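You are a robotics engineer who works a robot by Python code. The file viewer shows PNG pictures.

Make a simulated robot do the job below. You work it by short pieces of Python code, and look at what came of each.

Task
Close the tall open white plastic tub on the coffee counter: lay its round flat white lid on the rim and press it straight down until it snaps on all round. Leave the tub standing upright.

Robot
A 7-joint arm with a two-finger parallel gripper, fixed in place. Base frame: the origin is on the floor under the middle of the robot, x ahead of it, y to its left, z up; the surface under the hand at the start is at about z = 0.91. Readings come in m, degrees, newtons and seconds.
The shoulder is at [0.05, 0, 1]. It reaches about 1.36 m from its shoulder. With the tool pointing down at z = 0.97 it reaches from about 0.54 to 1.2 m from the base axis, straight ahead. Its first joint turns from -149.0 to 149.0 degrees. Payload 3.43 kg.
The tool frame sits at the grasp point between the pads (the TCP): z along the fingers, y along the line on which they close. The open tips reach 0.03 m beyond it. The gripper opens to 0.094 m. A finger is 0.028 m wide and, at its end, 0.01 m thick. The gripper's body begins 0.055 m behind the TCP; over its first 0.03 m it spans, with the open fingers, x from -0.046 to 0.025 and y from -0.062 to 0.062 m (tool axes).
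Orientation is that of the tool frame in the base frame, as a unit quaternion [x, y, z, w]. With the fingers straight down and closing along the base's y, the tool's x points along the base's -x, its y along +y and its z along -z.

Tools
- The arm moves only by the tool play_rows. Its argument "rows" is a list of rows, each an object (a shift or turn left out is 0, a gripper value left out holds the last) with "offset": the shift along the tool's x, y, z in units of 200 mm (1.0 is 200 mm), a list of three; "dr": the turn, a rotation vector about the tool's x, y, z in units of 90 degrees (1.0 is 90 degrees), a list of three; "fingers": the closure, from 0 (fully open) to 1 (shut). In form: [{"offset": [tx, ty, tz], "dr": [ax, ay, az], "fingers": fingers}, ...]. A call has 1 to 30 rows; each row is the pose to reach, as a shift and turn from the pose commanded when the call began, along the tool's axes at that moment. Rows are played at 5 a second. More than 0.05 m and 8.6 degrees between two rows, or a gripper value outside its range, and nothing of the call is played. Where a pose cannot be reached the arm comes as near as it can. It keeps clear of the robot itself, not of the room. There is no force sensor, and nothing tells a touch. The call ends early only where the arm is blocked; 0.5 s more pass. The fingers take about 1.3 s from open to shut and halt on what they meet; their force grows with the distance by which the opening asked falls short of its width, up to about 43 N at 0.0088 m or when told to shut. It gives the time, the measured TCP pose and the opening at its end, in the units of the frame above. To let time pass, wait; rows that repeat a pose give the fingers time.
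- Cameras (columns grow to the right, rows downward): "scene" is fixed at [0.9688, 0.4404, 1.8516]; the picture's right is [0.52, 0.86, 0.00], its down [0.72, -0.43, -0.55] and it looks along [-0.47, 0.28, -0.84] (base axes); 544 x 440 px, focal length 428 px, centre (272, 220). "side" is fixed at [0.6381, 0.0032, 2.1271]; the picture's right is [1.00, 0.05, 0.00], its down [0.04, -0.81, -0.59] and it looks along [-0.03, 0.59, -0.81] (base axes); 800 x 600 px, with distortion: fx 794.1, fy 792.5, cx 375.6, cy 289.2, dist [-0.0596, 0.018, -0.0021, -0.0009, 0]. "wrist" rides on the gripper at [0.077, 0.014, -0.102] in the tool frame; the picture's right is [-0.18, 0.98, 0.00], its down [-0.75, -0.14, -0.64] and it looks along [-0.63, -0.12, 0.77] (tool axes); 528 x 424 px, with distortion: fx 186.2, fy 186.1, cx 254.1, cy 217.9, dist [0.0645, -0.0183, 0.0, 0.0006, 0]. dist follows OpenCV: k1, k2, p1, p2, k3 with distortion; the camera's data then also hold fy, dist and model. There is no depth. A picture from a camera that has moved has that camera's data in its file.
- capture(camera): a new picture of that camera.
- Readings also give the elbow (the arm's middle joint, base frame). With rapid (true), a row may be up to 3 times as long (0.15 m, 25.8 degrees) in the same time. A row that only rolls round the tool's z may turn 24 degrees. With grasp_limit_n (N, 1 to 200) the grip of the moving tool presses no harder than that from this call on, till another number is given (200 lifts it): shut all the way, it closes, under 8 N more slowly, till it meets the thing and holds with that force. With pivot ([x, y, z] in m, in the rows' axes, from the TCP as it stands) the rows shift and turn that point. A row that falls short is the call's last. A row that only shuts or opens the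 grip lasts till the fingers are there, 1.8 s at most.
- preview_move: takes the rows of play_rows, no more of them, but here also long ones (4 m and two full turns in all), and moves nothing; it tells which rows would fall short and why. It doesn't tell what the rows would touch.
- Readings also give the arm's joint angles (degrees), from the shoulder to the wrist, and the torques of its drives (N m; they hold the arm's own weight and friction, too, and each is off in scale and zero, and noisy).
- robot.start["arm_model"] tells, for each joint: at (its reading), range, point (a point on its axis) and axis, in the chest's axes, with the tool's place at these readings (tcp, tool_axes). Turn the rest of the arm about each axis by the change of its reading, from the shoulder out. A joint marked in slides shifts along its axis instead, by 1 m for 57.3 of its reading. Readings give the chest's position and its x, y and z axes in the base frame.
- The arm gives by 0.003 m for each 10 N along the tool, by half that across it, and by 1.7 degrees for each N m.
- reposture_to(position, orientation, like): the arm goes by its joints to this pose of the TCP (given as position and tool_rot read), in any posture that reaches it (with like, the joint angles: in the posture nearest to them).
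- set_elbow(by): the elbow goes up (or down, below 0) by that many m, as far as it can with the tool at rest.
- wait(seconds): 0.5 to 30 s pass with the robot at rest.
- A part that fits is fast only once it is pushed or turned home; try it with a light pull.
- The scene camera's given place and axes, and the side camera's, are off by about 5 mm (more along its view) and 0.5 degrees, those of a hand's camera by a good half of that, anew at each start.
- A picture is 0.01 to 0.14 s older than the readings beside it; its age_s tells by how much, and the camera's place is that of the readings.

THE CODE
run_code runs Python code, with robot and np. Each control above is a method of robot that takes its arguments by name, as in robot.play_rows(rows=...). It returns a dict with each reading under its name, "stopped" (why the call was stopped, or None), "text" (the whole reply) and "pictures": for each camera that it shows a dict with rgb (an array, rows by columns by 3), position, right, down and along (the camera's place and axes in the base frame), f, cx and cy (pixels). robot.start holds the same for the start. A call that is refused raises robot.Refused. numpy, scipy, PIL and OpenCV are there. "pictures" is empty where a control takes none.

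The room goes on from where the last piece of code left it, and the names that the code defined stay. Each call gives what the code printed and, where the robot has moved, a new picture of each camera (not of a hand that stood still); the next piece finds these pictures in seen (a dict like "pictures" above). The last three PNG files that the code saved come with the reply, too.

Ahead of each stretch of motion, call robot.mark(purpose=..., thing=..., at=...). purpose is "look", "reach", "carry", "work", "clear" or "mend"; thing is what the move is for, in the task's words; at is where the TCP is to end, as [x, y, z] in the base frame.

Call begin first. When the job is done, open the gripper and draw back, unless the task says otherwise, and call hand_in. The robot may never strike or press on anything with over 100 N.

Request:
begin()

```text
The code runs in /workdir/runs/start0.
t: 0.0
position: [0.2196, 0.9637, 1.2255]
tool_rot: [0.0, 1.0, 0.001, 0.0]
grip_width: 0.094
joint angles: [-80.1, 113.6, 16.0, 16.5, 0.0, -113.6, 80.1]
joint torques: [1.9, 28.16, 15.61, 7.71, 0.13, 0.16, 0.08]
elbow: [0.2041, 0.874, 1.388]
chest position: [-0.001, 0.0002, 1.0006]
chest axes: [[1.0, 0.0, 0.0], [0.0, 1.0, 0.0], [0.0, 0.0, 1.0]]
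at 0 s; pictures: scene, wrist, side
```

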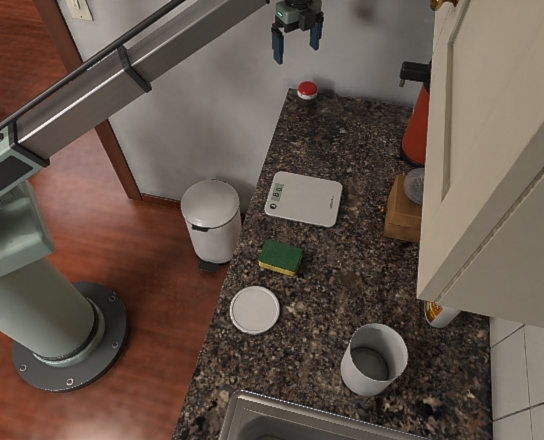

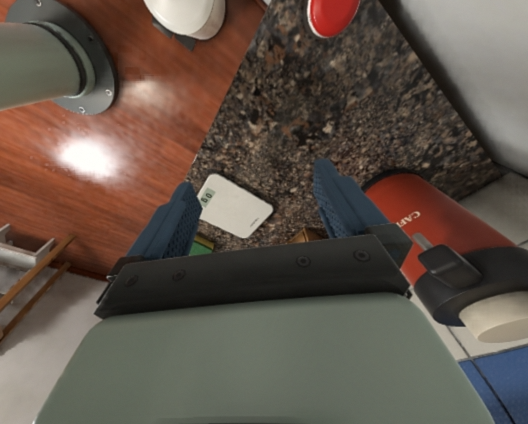

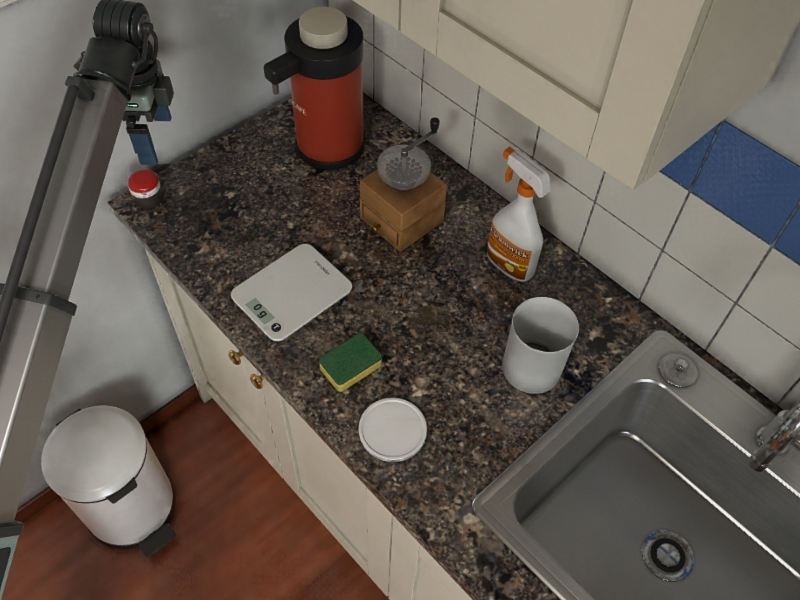

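```python
import numpy as np, cv2, json
from PIL import Image
S=robot.start
print(S.keys())
for k,v in S.items():
    if k not in('pictures',): print(k, v)
for c,p in S['pictures'].items():
    print(c,{k:v for k,v in p.items() if k!='rgb'})
def crop(p,x0,y0,x1,y1,s,name):
    im=p['rgb'][y0:y1,x0:x1]
    im=cv2.resize(im,None,fx=s,fy=s,interpolation=cv2.INTER_CUBIC)
    Image.fromarray(im).save(name)
crop(S['pictures']['side'],340,380,450,480,8,'a.png')
crop(S['pictures']['side'],480,280,600,410,7,'b.png')
crop(S['pictures']['scene'],210,270,430,410,5,'c.png')
```

```text
dict_keys(['stopped', 'text', 't', 'position', 'tool_rot', 'grip_width', 'joint angles', 'joint torques', 'elbow', 'chest position', 'chest axes', 'pictures', 'arm_model'])
stopped None
text t: 0.0
position: [0.2196, 0.9637, 1.2255]
tool_rot: [0.0, 1.0, 0.001, 0.0]
grip_width: 0.094
joint angles: [-80.1, 113.6, 16.0, 16.5, 0.0, -113.6, 80.1]
joint torques: [1.9, 28.16, 15.61, 7.71, 0.13, 0.16, 0.08]
elbow: [0.2041, 0.874, 1.388]
chest position: [-0.001, 0.0002, 1.0006]
chest axes: [[1.0, 0.0, 0.0], [0.0, 1.0, 0.0], [0.0, 0.0, 1.0]]
t 0.0
position [0.2196, 0.9637, 1.2255]
tool_rot [0.0, 1.0, 0.001, 0.0]
grip_width 0.094
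joint angles [-80.1, 113.6, 16.0, 16.5, 0.0, -113.6, 80.1]
joint torques [1.9, 28.16, 15.61, 7.71, 0.13, 0.16, 0.08]
elbow [0.2041, 0.874, 1.388]
chest position [-0.001, 0.0002, 1.0006]
chest axes [[1.0, 0.0, 0.0], [0.0, 1.0, 0.0], [0.0, 0.0, 1.0]]
arm_model {'at': [-80.06, 113.55, 15.96, 16.51, 0.0, -113.55, 80.05], 'range': [[-147.0, 147.0], [38.0, 138.0], [0.0, 19.0], [0.0, 19.0], [-164.0, 164.0], [-115.0, 115.0], [-172.0, 172.0]], 'point': [[0.05, 0.0, -0.13], [0.05, 0.0, 0.0], [0.1543, 0.5947, 0.2631], [0.203, 0.873, 0.3863], [0.203, 0.873, 0.3863], [0.2189, 0.9633, 0.4263], [0.2189, 0.9633, 0.3613]], 'axis': [[0.0, 0.0, -1.0], [0.985, -0.1727, 0.0], [0.1583, 0.9029, 0.3996], [0.1583, 0.9029, 0.3996], [0.1583, 0.9029, 0.3996], [0.985, -0.1727, 0.0001], [0.0, 0.0, -1.0]], 'slides': [False, False, True, True, False, False, False], 'tcp': [0.2189, 0.9633, 0.2263], 'tool_axes': [[-1.0, 0.0, 0.0], [0.0, 1.0, 0.0], [0.0, 0.0, -1.0]]}
scene {'position': array([0.9688, 0.4404, 1.8516]), 'right': array([0.5156, 0.8568, 0.    ]), 'down': array([ 0.7176, -0.4318, -0.5464]), 'along': array([-0.4682,  0.2818, -0.8375]), 'f': 427.7, 'cx': 272.0, 'cy': 220.0, 'age_s': 0.032}
wrist {'position': array([0.141 , 0.9773, 1.3297]), 'right': array([ 0.1847,  0.9828, -0.0014]), 'down': array([ 0.7536, -0.1406,  0.6421]), 'along': array([ 0.6309, -0.1197, -0.7666]), 'f': 186.2, 'cx': 254.1, 'cy': 217.9, 'fy': 186.1, 'dist': array([ 0.0645, -0.0183,  0.    ,  0.0006,  0.    ]), 'model': 'radial', 'age_s': 0.046}
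side {'position': array([0.6381, 0.0032, 2.1271]), 'right': array([0.9987, 0.0511, 0.    ]), 'down': array([ 0.0414, -0.8082, -0.5875]), 'along': array([-0.03  ,  0.5867, -0.8092]), 'f': 794.1, 'cx': 375.6, 'cy': 289.2, 'fy': 792.5, 'dist': array([-0.0596,  0.018 , -0.0021, -0.0009,  0.    ]), 'model': 'radial', 'age_s': 0.04}
at 0 s; pictures: a.png, b.png, c.png
```

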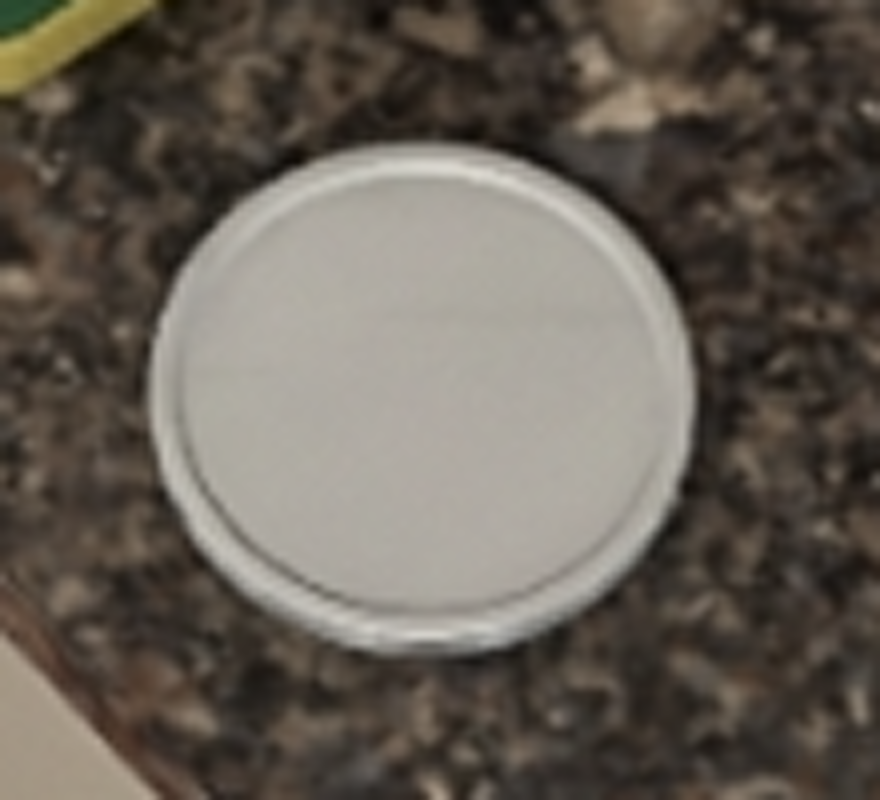

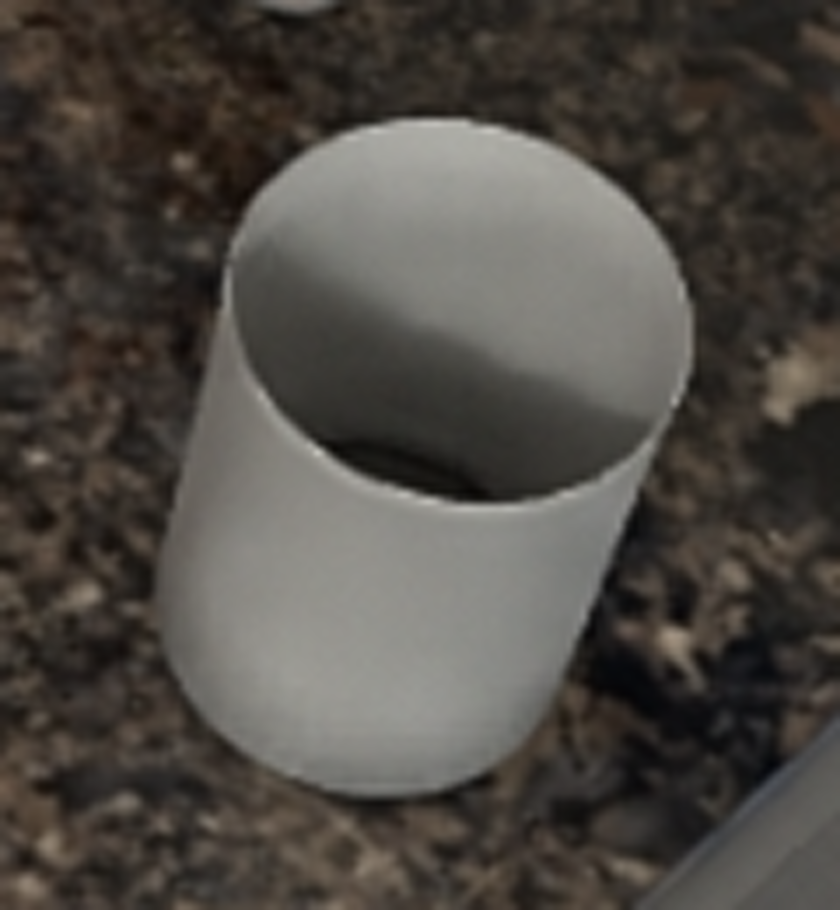

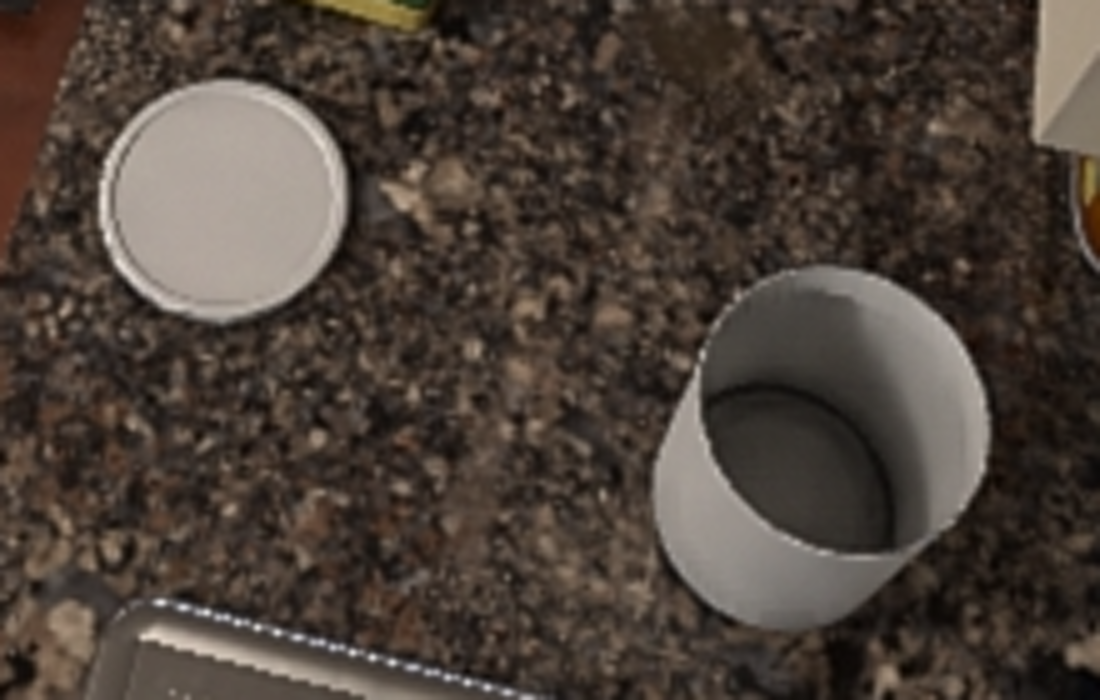

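```python
from scipy.optimize import least_squares
from scipy.spatial.transform import Rotation as Rot
from scipy.ndimage import map_coordinates, gaussian_filter
def KD(p):
    K=np.array([[p['f'],0,p['cx']],[0,p.get('fy',p['f']),p['cy']],[0,0,1.]])
    D=np.array(p.get('dist',np.zeros(5)),float)
    return K,D
def Rc(p):
    R=np.array([p['right'],p['down'],p['along']],float)
    u,s,vt=np.linalg.svd(R); return u@vt
def proj(p,X):
    X=np.atleast_2d(np.array(X,float))
    Xc=(X-p['position'])@Rc(p).T
    K,D=KD(p)
    return cv2.projectPoints(Xc.reshape(-1,1,3),np.zeros(3),np.zeros(3),K,D)[0].reshape(-1,2)
def ray(p,uv):
    uv=np.atleast_2d(np.array(uv,float))
    K,D=KD(p)
    n=cv2.undistortPointsIter(uv.reshape(-1,1,2),K,D,None,None,(3,100,1e-10)).reshape(-1,2)
    d=np.c_[n,np.ones(len(n))]@Rc(p)
    return d/np.linalg.norm(d,axis=1,keepdims=True)
def onz(p,uv,z):
    d=ray(p,uv); t=(z-p['position'][2])/d[:,2]
    return p['position']+d*t[:,None]
def tri(obs):
    A=np.zeros((3,3));b=np.zeros(3)
    for p,uv in obs:
        d=ray(p,uv)[0];M=np.eye(3)-np.outer(d,d);A+=M;b+=M@p['position']
    X=np.linalg.solve(A,b)
    return X,[ (proj(p,X)[0]-uv).round(2) for p,uv in obs]
P0=S['pictures']; side=P0['side']; scene=P0['scene']; wr0=P0['wrist']
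def c2p(x,y,x0,y0,s): return np.array([(x+.5)/s-.5+x0,(y+.5)/s-.5+y0])
print('lid',tri([(side,c2p(423,396,340,380,8)),(scene,c2p(225,201,210,270,5))]))
print('tub',tri([(side,c2p(462,312,480,280,7)),(scene,c2p(845,412,210,270,5))]))
def edgepts(p,c,rad,n=90,w=4,sign=-1,sig=0.6):
    g=gaussian_filter(p['rgb'].astype(float).mean(2),sig)
    out=[]
    for a,q in enumerate(rad):
        d=q-c; d/=np.linalg.norm(d)
        ts=np.arange(-w,w,0.1); pts=q+ts[:,None]*d
        v=map_coordinates(g,[pts[:,1],pts[:,0]],order=3)
        dv=np.gradient(v)*sign
        i=np.argmax(dv); out.append([*pts[i],dv[i]*10])
    return np.array(out)
def circ(c,r,n=90):
    a=np.linspace(0,2*np.pi,n,endpoint=False)
    return np.c_[c[0]+r*np.cos(a),c[1]+r*np.sin(a),np.full(n,c[2])]
def fitc(X):
    f=lambda q:np.hypot(X[:,0]-q[0],X[:,1]-q[1])-q[2]
    r=least_squares(f,[*X[:,:2].mean(0),.05],loss='soft_l1',f_scale=.0005)
    return r.x, np.std(f(r.x))
L,_=tri([(side,c2p(423,396,340,380,8)),(scene,c2p(225,201,210,270,5))])
for p in(side,scene):
    e=edgepts(p,proj(p,L)[0],proj(p,circ(L,.055)))
    for z in(.90,.91,.92): print(z,fitc(onz(p,e[:,:2],z)))
```

```text
lid (array([0.6360084 , 0.59388616, 0.91474793]), [array([-0.11, -0.15]), array([-0.04,  0.13])])
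tub (array([0.8763299 , 0.72565262, 1.05526042]), [array([-0.62, -0.77]), array([-0.18,  0.87])])
0.9 (array([0.63580725, 0.60213323, 0.05891604]), np.float64(0.0008494476448441328))
0.91 (array([0.63582633, 0.59725156, 0.05843584]), np.float64(0.0008424490658118773))
0.92 (array([0.63584541, 0.5923699 , 0.05795565]), np.float64(0.0008354513137094966))
0.9 (array([0.62739183, 0.59692004, 0.05852403]), np.float64(0.0005848658377149906))
0.91 (array([0.63097995, 0.59527463, 0.05790931]), np.float64(0.0005786472719626632))
0.92 (array([0.63456808, 0.59362923, 0.05729458]), np.float64(0.0005724296951679631))
at 0 s; pictures: none, as the robot has not moved
```

```python
T=np.array([0.8763,0.7257,1.055])
# tub rim by hand-picked points
ts=[(440,118),(520,131),(600,172),(665,240),(693,325),(675,410),(610,475),(490,510),(400,495),(310,445),(250,365),(229,280),(260,190),(340,133)]
tc=[(825,266),(900,285),(960,340),(989,425),(965,505),(915,548),(860,558),(790,540),(730,490),(698,390),(715,325),(760,283)]
us=np.array([c2p(x,y,480,280,7) for x,y in ts]); uc=np.array([c2p(x,y,210,270,5) for x,y in tc])
for z in(1.04,1.05,1.06): print(z,fitc(onz(side,us,z)),fitc(onz(scene,uc,z)))
bs=[(157,590),(172,665),(230,740),(300,782),(385,799),(470,780),(530,730)]
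bc=[(654,490),(668,550),(710,600),(780,630),(840,615)]
print(fitc(onz(side,[c2p(x,y,480,280,7) for x,y in bs],.91)),fitc(onz(scene,[c2p(x,y,210,270,5) for x,y in bc],.91)))
print('corner',tri([(side,np.array([109,203.])),(scene,np.array([289,89.]))]))
print(onz(side,[(109,203),(347,457),(360,480),(480,598)],.91))
print(onz(scene,[(289,89),(226,270),(210,321),(173,438)],.91))
print('cab corner',tri([(side,np.array([634,187.])),(scene,np.array([417,298.]))]))
crop(side,250,350,520,600,4,'a.png')
crop(scene,150,230,330,440,5,'b.png')
crop(scene,220,275,290,345,12,'c.png')
```

```text
1.04 (array([0.88022828, 0.73566172, 0.05491552]), np.float64(0.0004943397032188162)) (array([0.87137513, 0.73291339, 0.05475519]), np.float64(0.00032651680975823014))
1.05 (array([0.87800192, 0.72892353, 0.05441025]), np.float64(0.0004896647011161246)) (array([0.87257514, 0.72930942, 0.05408026]), np.float64(0.000322468292986549))
1.06 (array([0.87577556, 0.72218535, 0.05390498]), np.float64(0.0004849917779338648)) (array([0.87377515, 0.72570544, 0.05340534]), np.float64(0.00031842040274910114))
(array([0.87711567, 0.72705104, 0.05125657]), np.float64(0.00043413176660450674)) (array([0.87258949, 0.72887499, 0.05096254]), np.float64(0.0003618465934130381))
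corner (array([0.0362285 , 1.06756356, 0.91774883]), [array([0.36, 1.15]), array([ 0.32, -0.72])])
[[0.03081276 1.07752164 0.91      ]
 [0.5634816  0.54139223 0.91      ]
 [0.58737165 0.50234907 0.91      ]
 [0.7776025  0.32422378 0.91      ]]
[[0.03092378 1.06999861 0.91      ]
 [0.50943021 0.58574005 0.91      ]
 [0.60496715 0.49455426 0.91      ]
 [0.78168817 0.32509921 0.91      ]]
cab corner (array([0.90193512, 0.64384486, 1.46449798]), [array([-0.19, -0.32]), array([-0.13,  0.42])])
at 0 s; pictures: a.png, b.png, c.png
```

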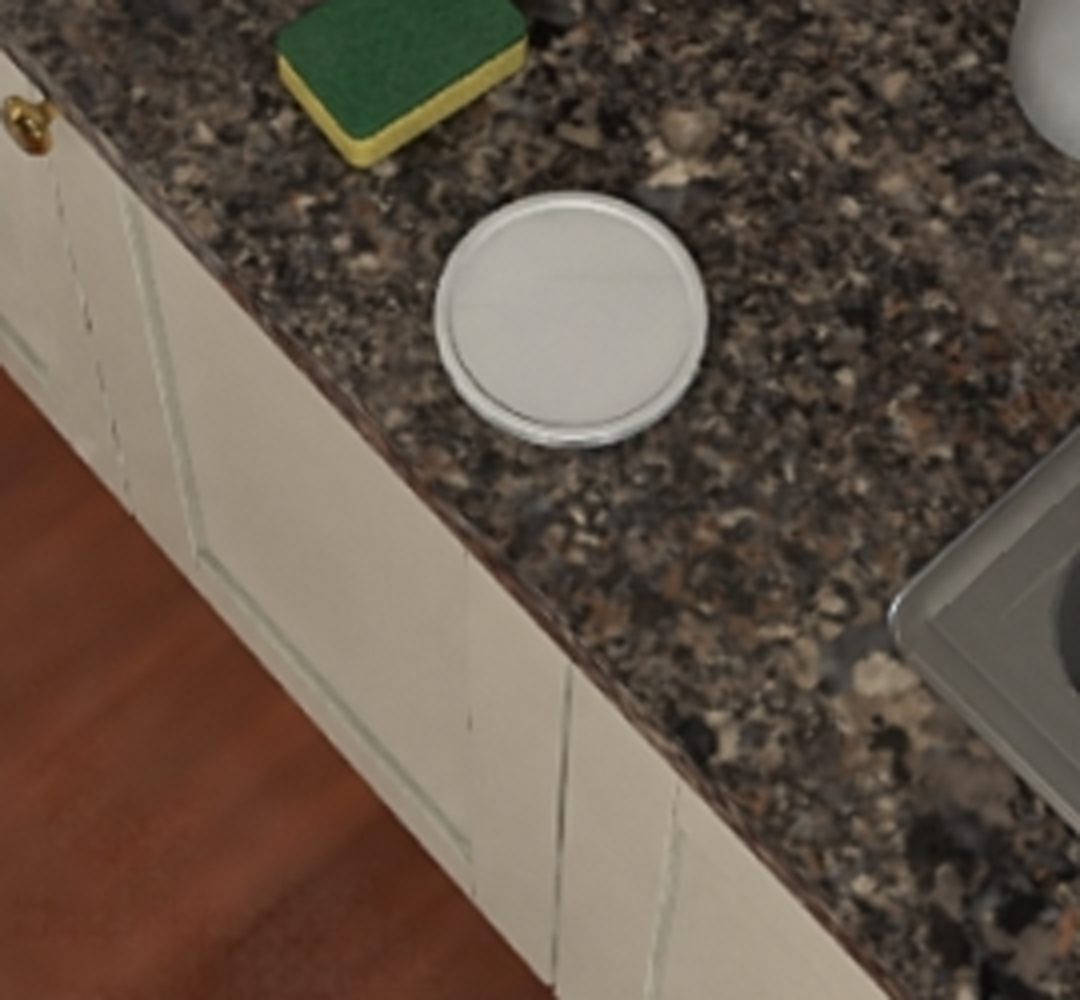

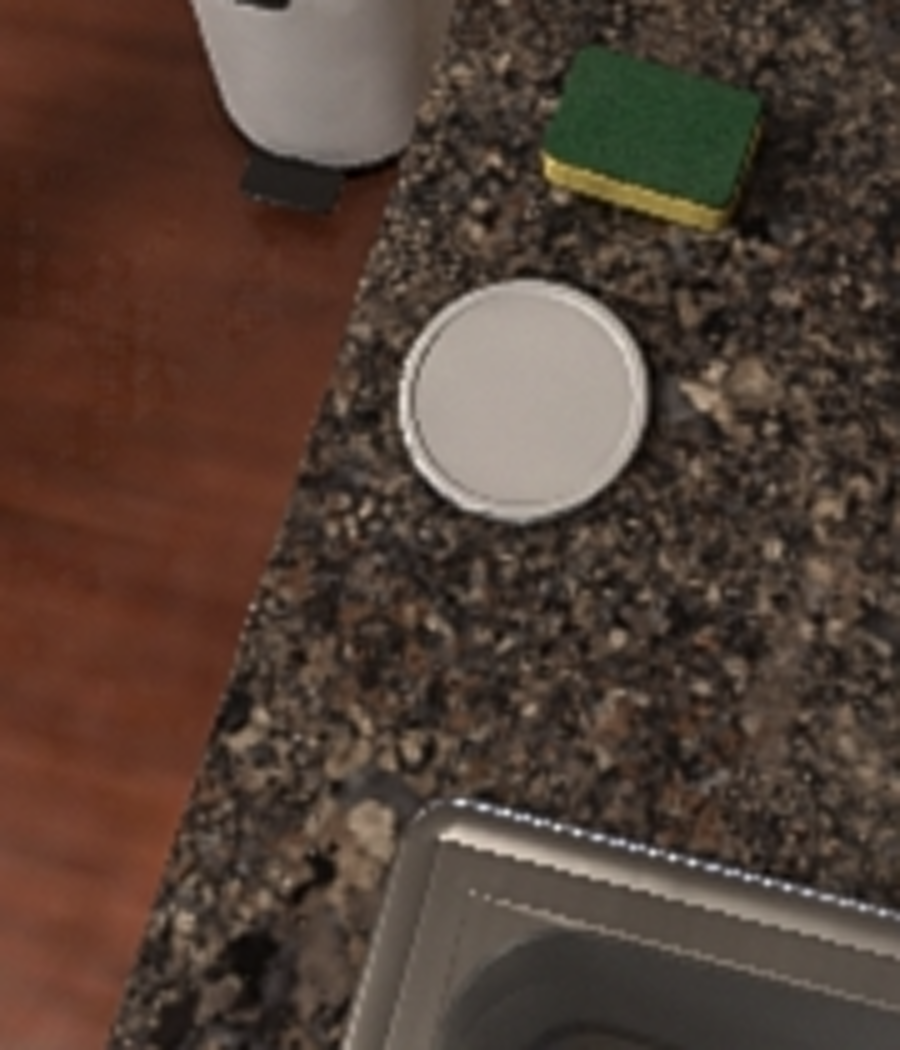

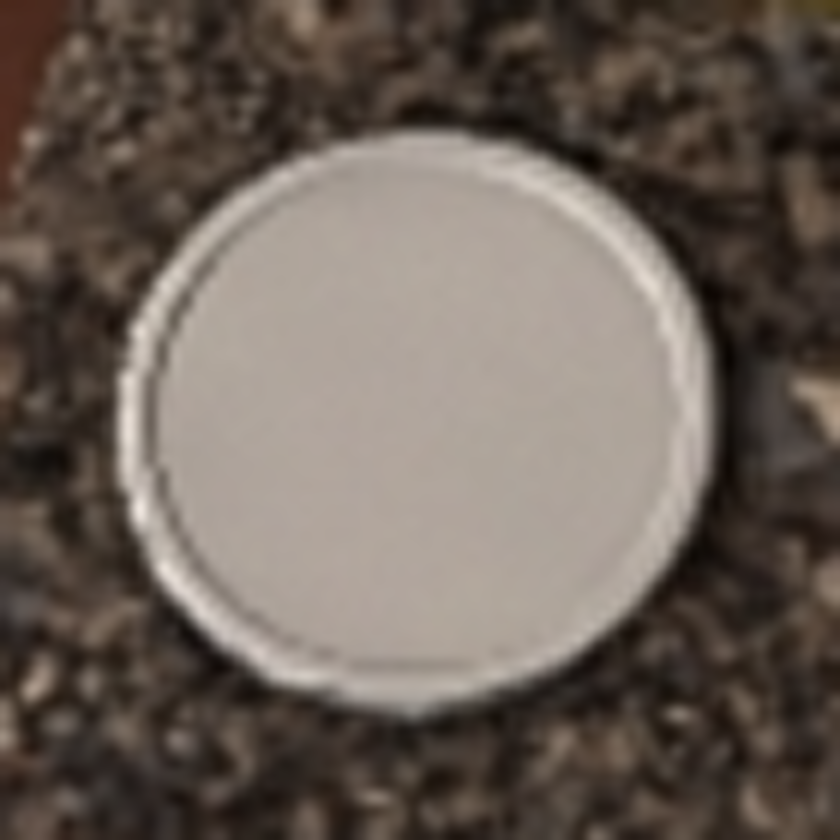

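```python
crop(scene,255,0,345,80,10,'a.png')
crop(side,70,0,200,190,5,'b.png')
crop(wr0,80,130,440,330,3,'c.png')
```

```text
at 0 s; pictures: a.png, b.png, c.png
```

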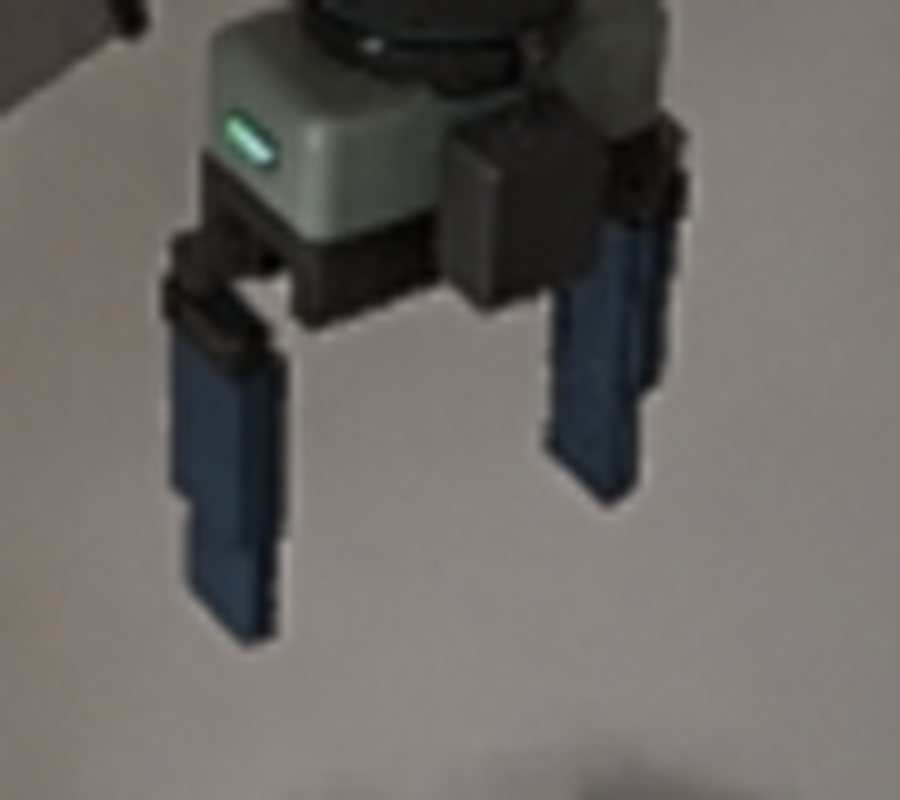

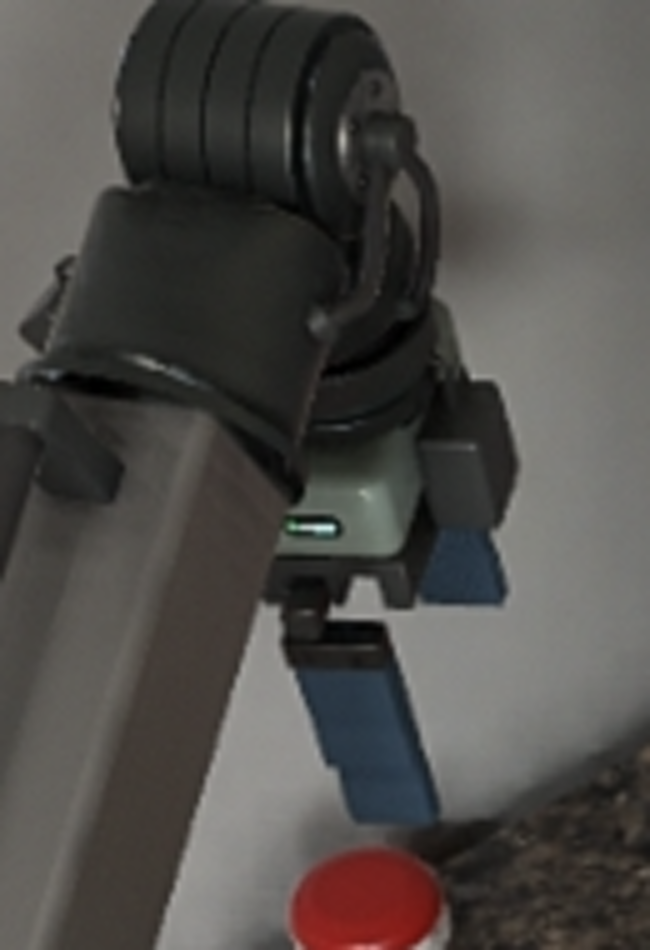

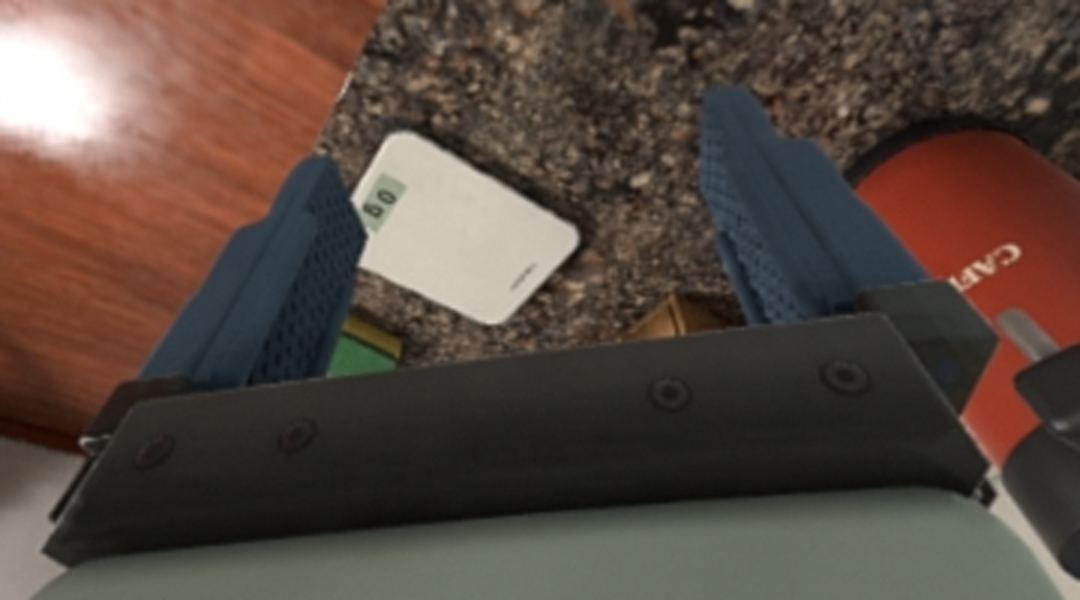

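```python
from scipy.spatial.transform import Slerp
cmd={'p':np.array(S['position']),'R':Rot.from_quat([0,1,0,0]),'g':0.0}
LOG=[]
def Rdown(yaw): return Rot.from_euler('z',yaw,degrees=True)*Rot.from_quat([0,1,0,0])
def mkrows(poses):
    rows=[]
    for p,R,g in poses:
        rows.append({'offset':(cmd['R'].inv().apply(p-cmd['p'])/0.2).tolist(),'dr':((cmd['R'].inv()*R).as_rotvec()/(np.pi/2)).tolist(),'fingers':float(g)})
    return rows
def play(poses,**kw):
    r=robot.play_rows(rows=mkrows(poses),**kw)
    cmd['p'],cmd['R'],cmd['g']=np.array(poses[-1][0],float),poses[-1][1],poses[-1][2]
    LOG.append((dict(cmd),r))
    print('stopped',r['stopped'],'t',r['t'],'pos',r['position'],'err mm',((np.array(r['position'])-cmd['p'])*1e3).round(1),'rot err',np.degrees((Rot.from_quat(r['tool_rot'])*cmd['R'].inv()).as_rotvec()).round(2),'w',r['grip_width'])
    print(' q',r['joint angles'],'tau',r['joint torques'])
    return r
def ease(n):
    s=np.arange(1,n+1)/n
    return 0.5*s+0.5*(3*s*s-2*s**3)
def line(p,R=None,g=None,n=5,via=None):
    R=cmd['R'] if R is None else R; g=cmd['g'] if g is None else g
    sl=Slerp([0,1],Rot.concatenate([cmd['R'],R])); p=np.array(p,float); out=[]
    for s in ease(n):
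        s=min(s,1.0)
        q=cmd['p']+(p-cmd['p'])*s if via is None else (1-s)**2*cmd['p']+2*s*(1-s)*np.array(via)+s*s*p
        out.append((q,sl(s),cmd['g']+(g-cmd['g'])*s))
    return out
def prev(poses):
    ps=np.array([cmd['p']]+[p for p,_,_ in poses]); Rs=[cmd['R']]+[R for _,R,_ in poses]
    print('max step',np.linalg.norm(np.diff(ps,axis=0),axis=1).max(),max(np.degrees((a.inv()*b).magnitude()) for a,b in zip(Rs,Rs[1:])))
    t=robot.preview_move(rows=mkrows(poses))['text']; print(t); return t
u=np.array([-1,1,0])/np.sqrt(2)
Lc=np.array([0.635,0.594,0.915])
tgt=Lc+u*0.054; tgt[2]=1.02
ps=line(tgt,Rdown(45),0.68,n=17,via=[tgt[0]-0.08,tgt[1]+0.07,1.13])
prev(ps)
```

```text
max step 0.04469403650195854 3.3065336861388186
every row is in reach
at 0 s; pictures: scene, wrist, side
```

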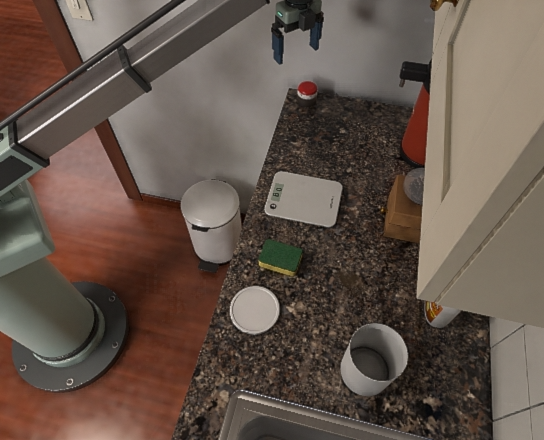

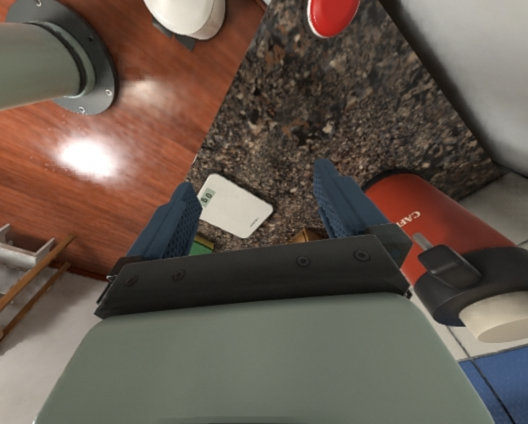

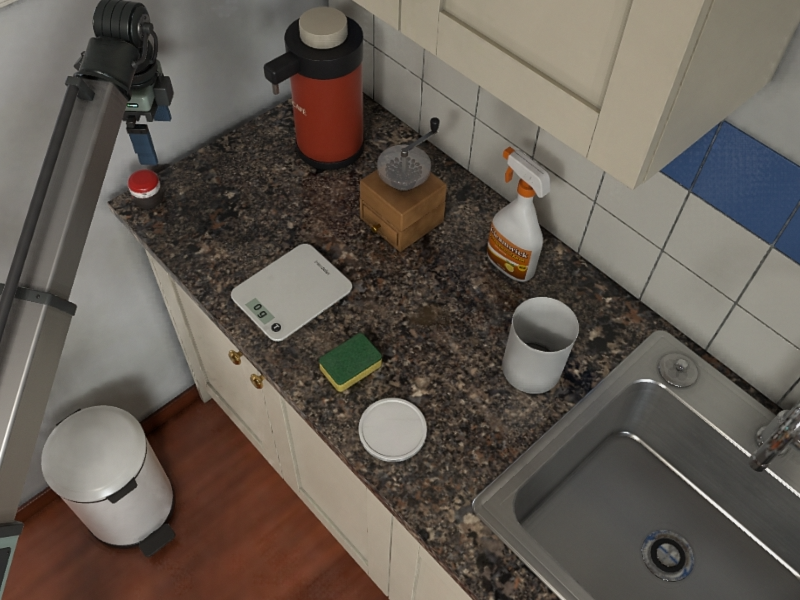

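```python
robot.mark(purpose='reach',thing='round flat white lid',at=tgt.tolist())
r1=play(ps)
W1={c:robot.capture(camera=c)['pictures'][c] for c in('wrist','side','scene')}
crop(W1['wrist'],120,60,360,260,4,'a.png')
```

```text
stopped None t 4.5 pos [0.5965, 0.6322, 1.0201] err mm [-0.3  0.   0.1] rot err [-0.06 -0.15 -0.08] w 0.0305
 q [-49.2, 104.8, 10.2, 10.7, -0.1, -104.7, 4.3] tau [1.49, 23.58, 10.34, 4.27, 0.11, 0.03, 0.08]
at 4 s; pictures: scene, wrist, side, a.png
```

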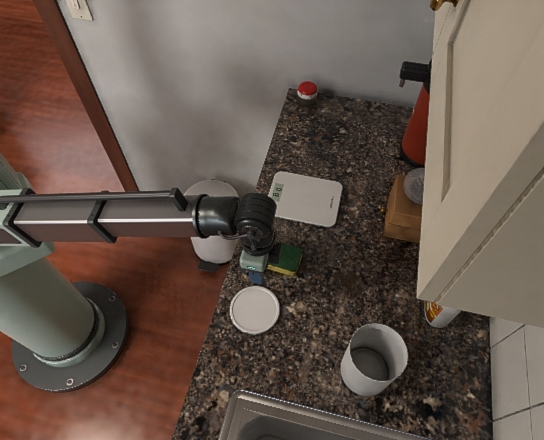

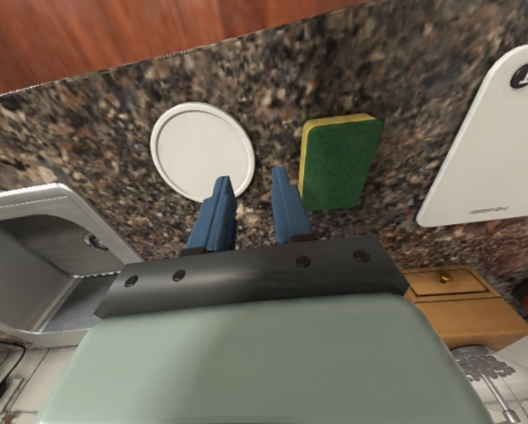

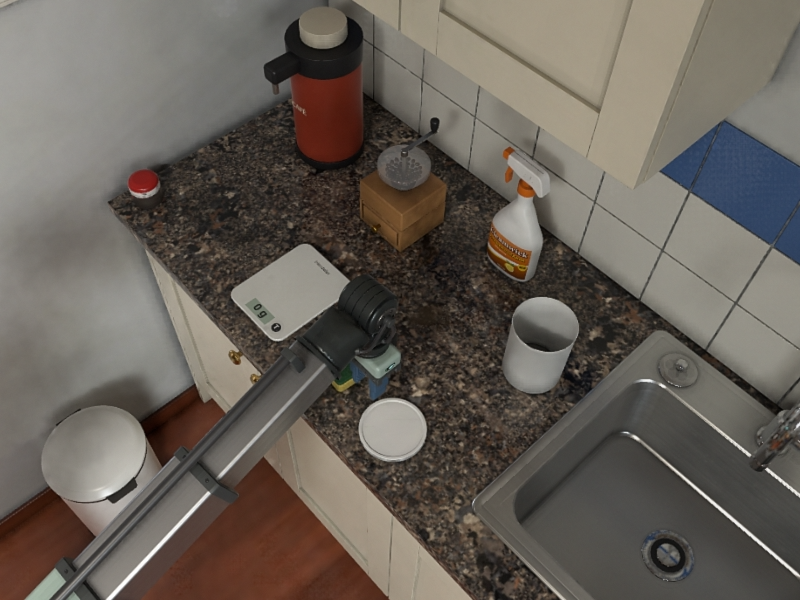

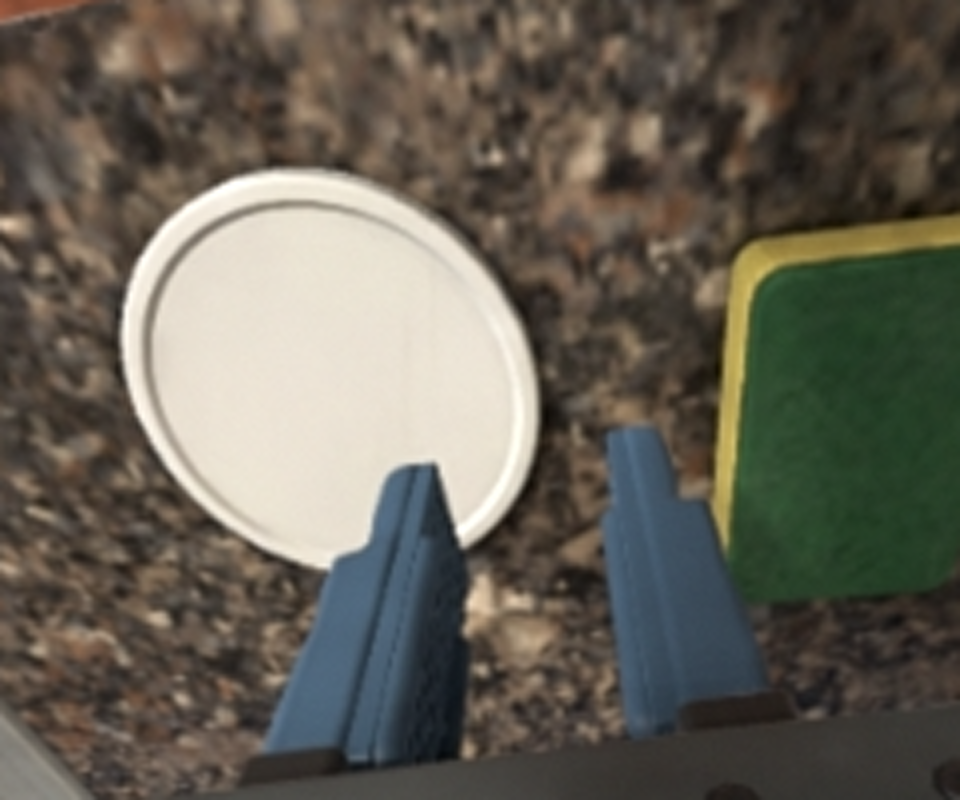

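```python
w=W1['wrist']; print({k:v for k,v in w.items() if k!='rgb'})
e=edgepts(w,proj(w,Lc)[0],proj(w,circ(Lc,.0575)),w=6)
ok=~((e[:,0]>195)&(e[:,0]<240)&(e[:,1]>175))&(e[:,2]>20)
for z in(.905,.91,.915,.92): print(z,fitc(onz(w,e[ok,:2],z)))
# fingertip corners predicted
def toolpts(r,pts): return np.array(r['position'])+Rot.from_quat(r['tool_rot']).apply(pts)
gw=r1['grip_width']/2
tp=np.array([[.014,-gw,.03],[.014,-gw-.01,.03],[-.014,-gw,.03],[.014,gw,.03],[.014,gw+.01,.03],[-.014,gw,.03]])
print((proj(w,toolpts(r1,tp))-[120,60]+.5)*4)
print(Rot.from_quat(r1['tool_rot']).inv().apply(w['position']-np.array(r1['position'])))
crop(w,195,150,315,250,8,'a.png')
crop(W1['side'],330,330,440,470,7,'b.png')
crop(W1['scene'],220,240,300,340,9,'c.png')
```

```text
{'position': array([0.5316, 0.5865, 1.1228]), 'right': array([-5.619e-01,  8.272e-01,  2.000e-04]), 'down': array([0.6333, 0.43  , 0.6435]), 'along': array([ 0.5323,  0.3617, -0.7654]), 'f': 186.2, 'cx': 254.1, 'cy': 217.9, 'fy': 186.1, 'dist': array([ 0.0645, -0.0183,  0.    ,  0.0006,  0.    ]), 'model': 'radial', 'age_s': 0.037}
0.905 (array([0.64389707, 0.58981463, 0.06053518]), np.float64(0.00033585450526083254))
0.91 (array([0.64131766, 0.58973754, 0.05914595]), np.float64(0.0003279665735691062))
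0.915 (array([0.63873828, 0.58966048, 0.05775671]), np.float64(0.0003200861807577769))
0.92 (array([0.63615893, 0.58958344, 0.05636746]), np.float64(0.0003122135442451476))
[[454.48779049 464.52913554]
 [405.02294496 473.10892356]
 [487.60354186 579.45661027]
 [610.19800154 436.85900544]
 [663.22204439 427.21192931]
 [626.38195909 557.61600198]]
[ 0.07811291  0.01320196 -0.1028196 ]
at 4 s; pictures: a.png, b.png, c.png
```

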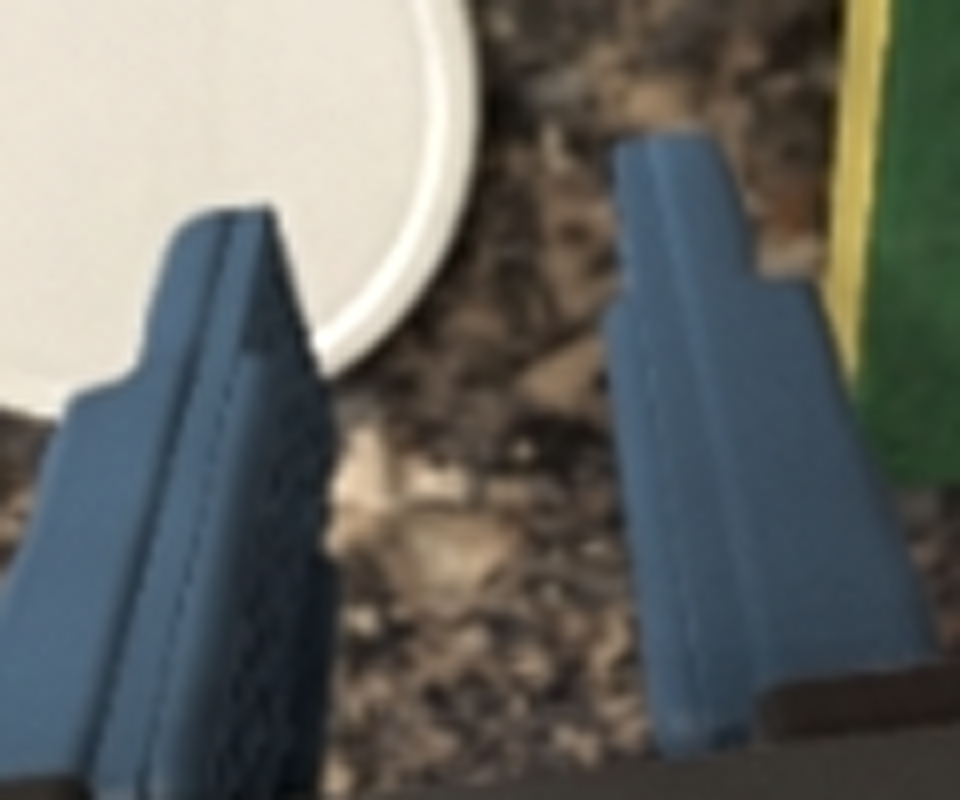

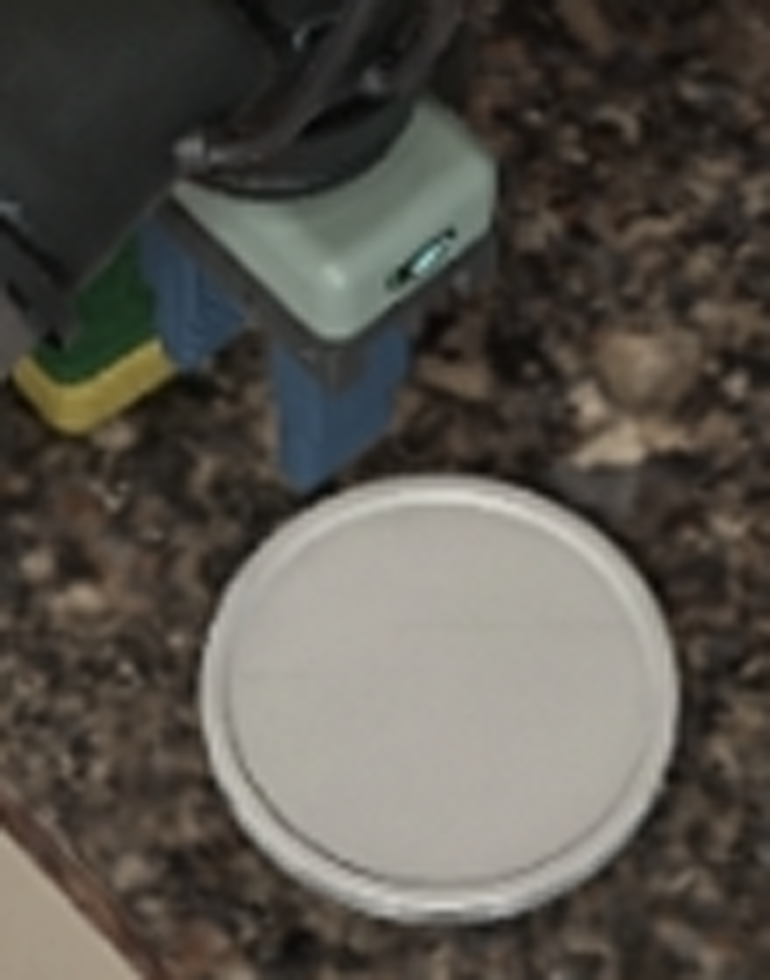

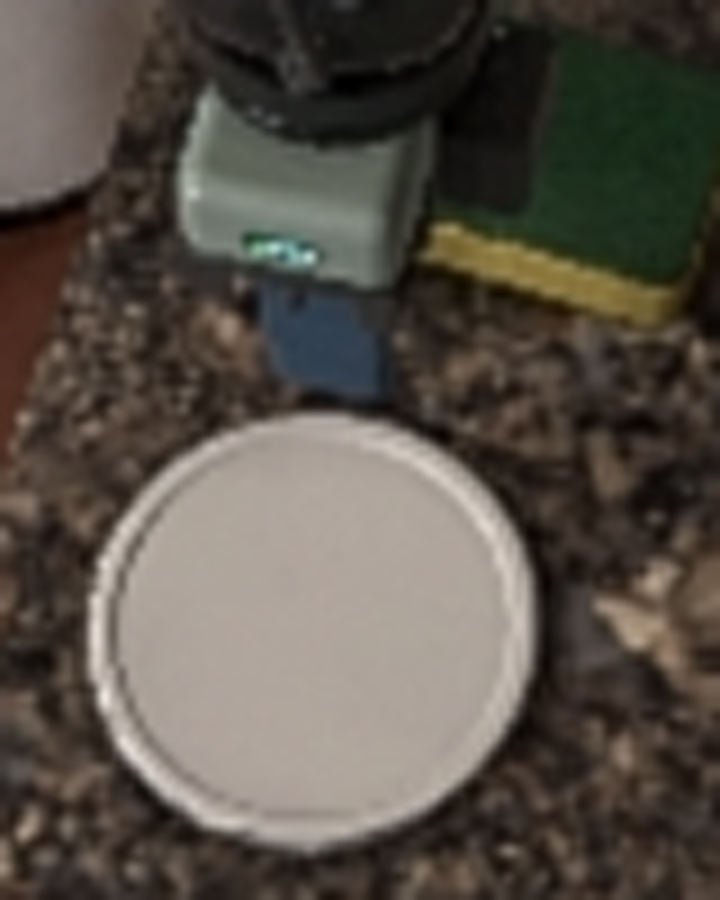

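```python
Lc=np.array([0.637,0.5915,0.915])
tgt=Lc+u*0.054; tgt[2]=0.960
robot.mark(purpose='reach',thing='round flat white lid',at=tgt.tolist())
r2=play(line(tgt,n=4))
W2={c:robot.capture(camera=c)['pictures'][c] for c in('wrist','side','scene')}
crop(W2['wrist'],90,70,310,260,5,'a.png')
```

```text
stopped None t 5.7 pos [0.5976, 0.6285, 0.9599] err mm [-1.2 -1.2 -0.1] rot err [-0.17 -0.19 -0.08] w 0.0305
 q [-49.0, 100.8, 9.7, 10.2, -0.2, -100.7, 4.0] tau [1.81, 23.73, 7.48, 2.63, 0.04, 0.14, 0.13]
at 6 s; pictures: scene, wrist, side, a.png
```

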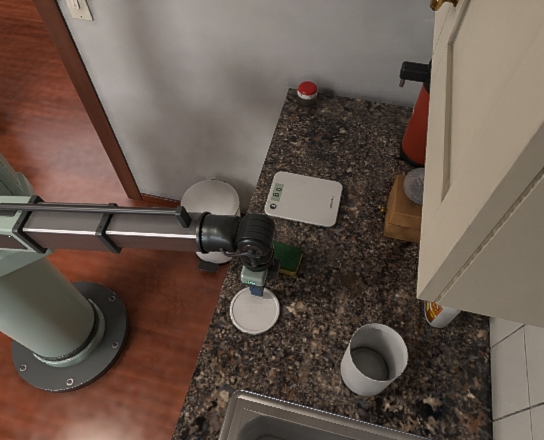

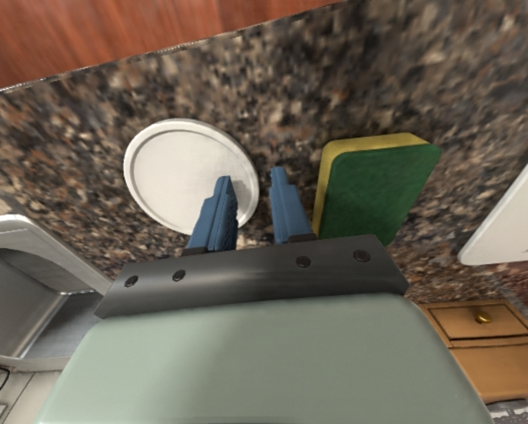

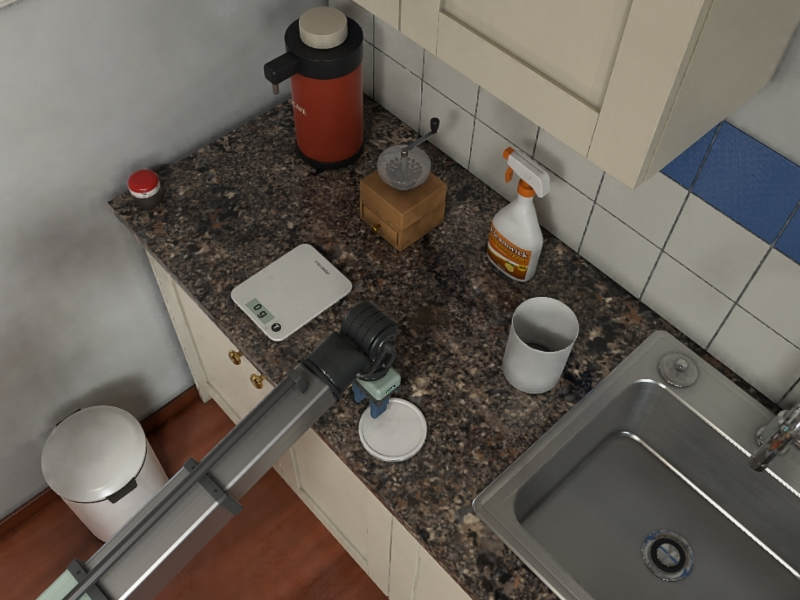

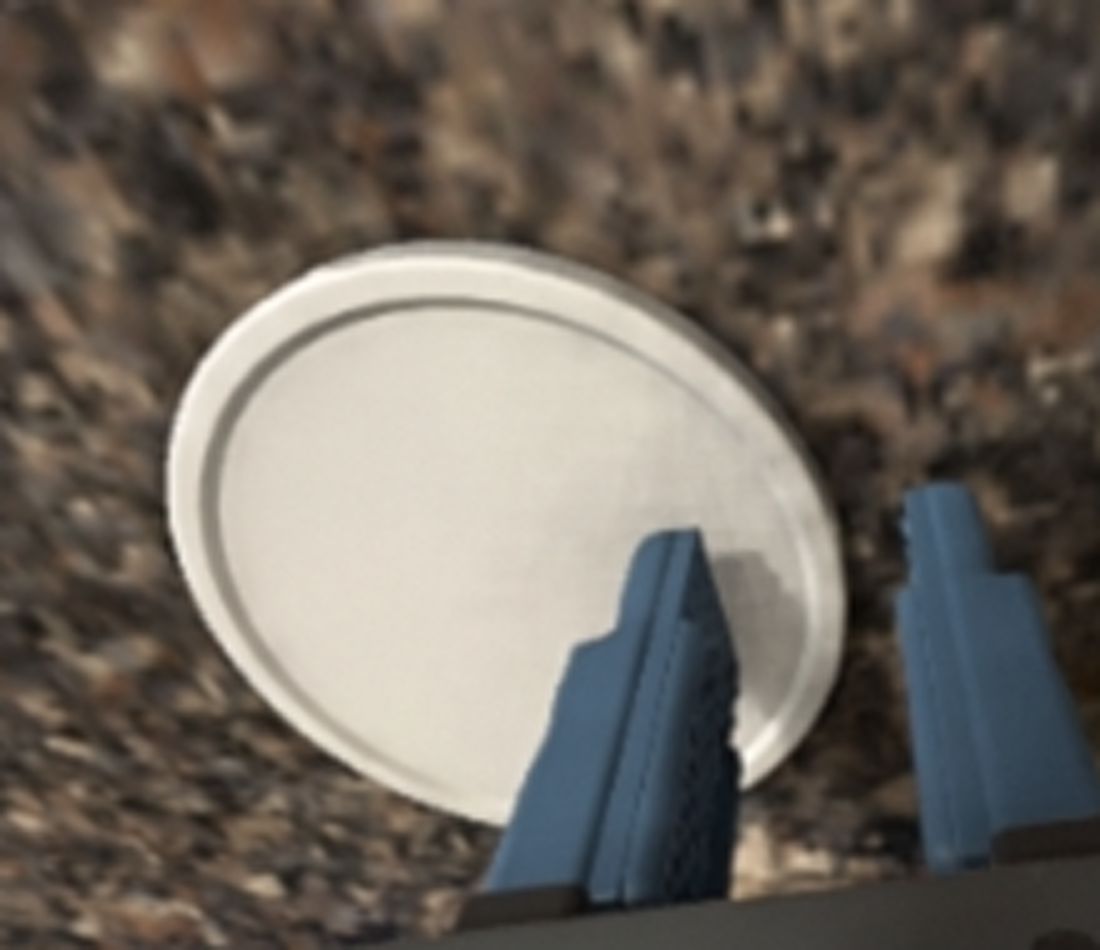

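```python
def avg(cam,n=6):
    ps=[robot.capture(camera=cam)['pictures'][cam] for _ in range(n)]
    p=dict(ps[0]); p['rgb']=np.mean([q['rgb'].astype(float) for q in ps],0).round().astype(np.uint8); p['flt']=np.mean([q['rgb'].astype(float) for q in ps],0)
    return p
w2=avg('wrist')
e=edgepts(w2,proj(w2,Lc)[0],proj(w2,circ(Lc,.0575)),w=6)
ok=~((e[:,0]>185)&(e[:,0]<240)&(e[:,1]>175))&(e[:,2]>20)
for z in(.905,.91,.915,.92): print(z,fitc(onz(w2,e[ok,:2],z)))
def unwrap(p,c,r0=.044,r1=.063,nr=380,na=1080):
    a=np.linspace(0,2*np.pi,na,endpoint=False); r=np.linspace(r0,r1,nr)
    X=np.stack([c[0]+r[:,None]*np.cos(a),c[1]+r[:,None]*np.sin(a),np.full((nr,na),c[2])],-1).reshape(-1,3)
    uv=proj(p,X); g=p.get('flt',p['rgb'].astype(float)).mean(2)
    return map_coordinates(g,[uv[:,1],uv[:,0]],order=3).reshape(nr,na)
c2,_=fitc(onz(w2,e[ok,:2],.915))
U=unwrap(w2,[c2[0],c2[1],.915]); U1=unwrap(W1['wrist'],[.6387,.5897,.915])
Image.fromarray(np.clip((np.vstack([U,U1])-120)*2,0,255).astype(np.uint8)).save('a.png')
print(w2['position'],np.degrees(np.arctan2(*(w2['position'][:2]-c2[:2])[::-1])))
```

```text
0.905 (array([0.64509754, 0.59164826, 0.0619288 ]), np.float64(0.0005225203673816888))
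0.91 (array([0.64146003, 0.59141723, 0.05994516]), np.float64(0.0005052400358728219))
0.915 (array([0.63782258, 0.59118623, 0.05796149]), np.float64(0.00048797975812776617))
0.92 (array([0.6341852 , 0.59095527, 0.05597778]), np.float64(0.00047074092590902435))
[0.5317 0.5845 1.061 ] -176.39485624706003
at 6 s; pictures: a.png
```

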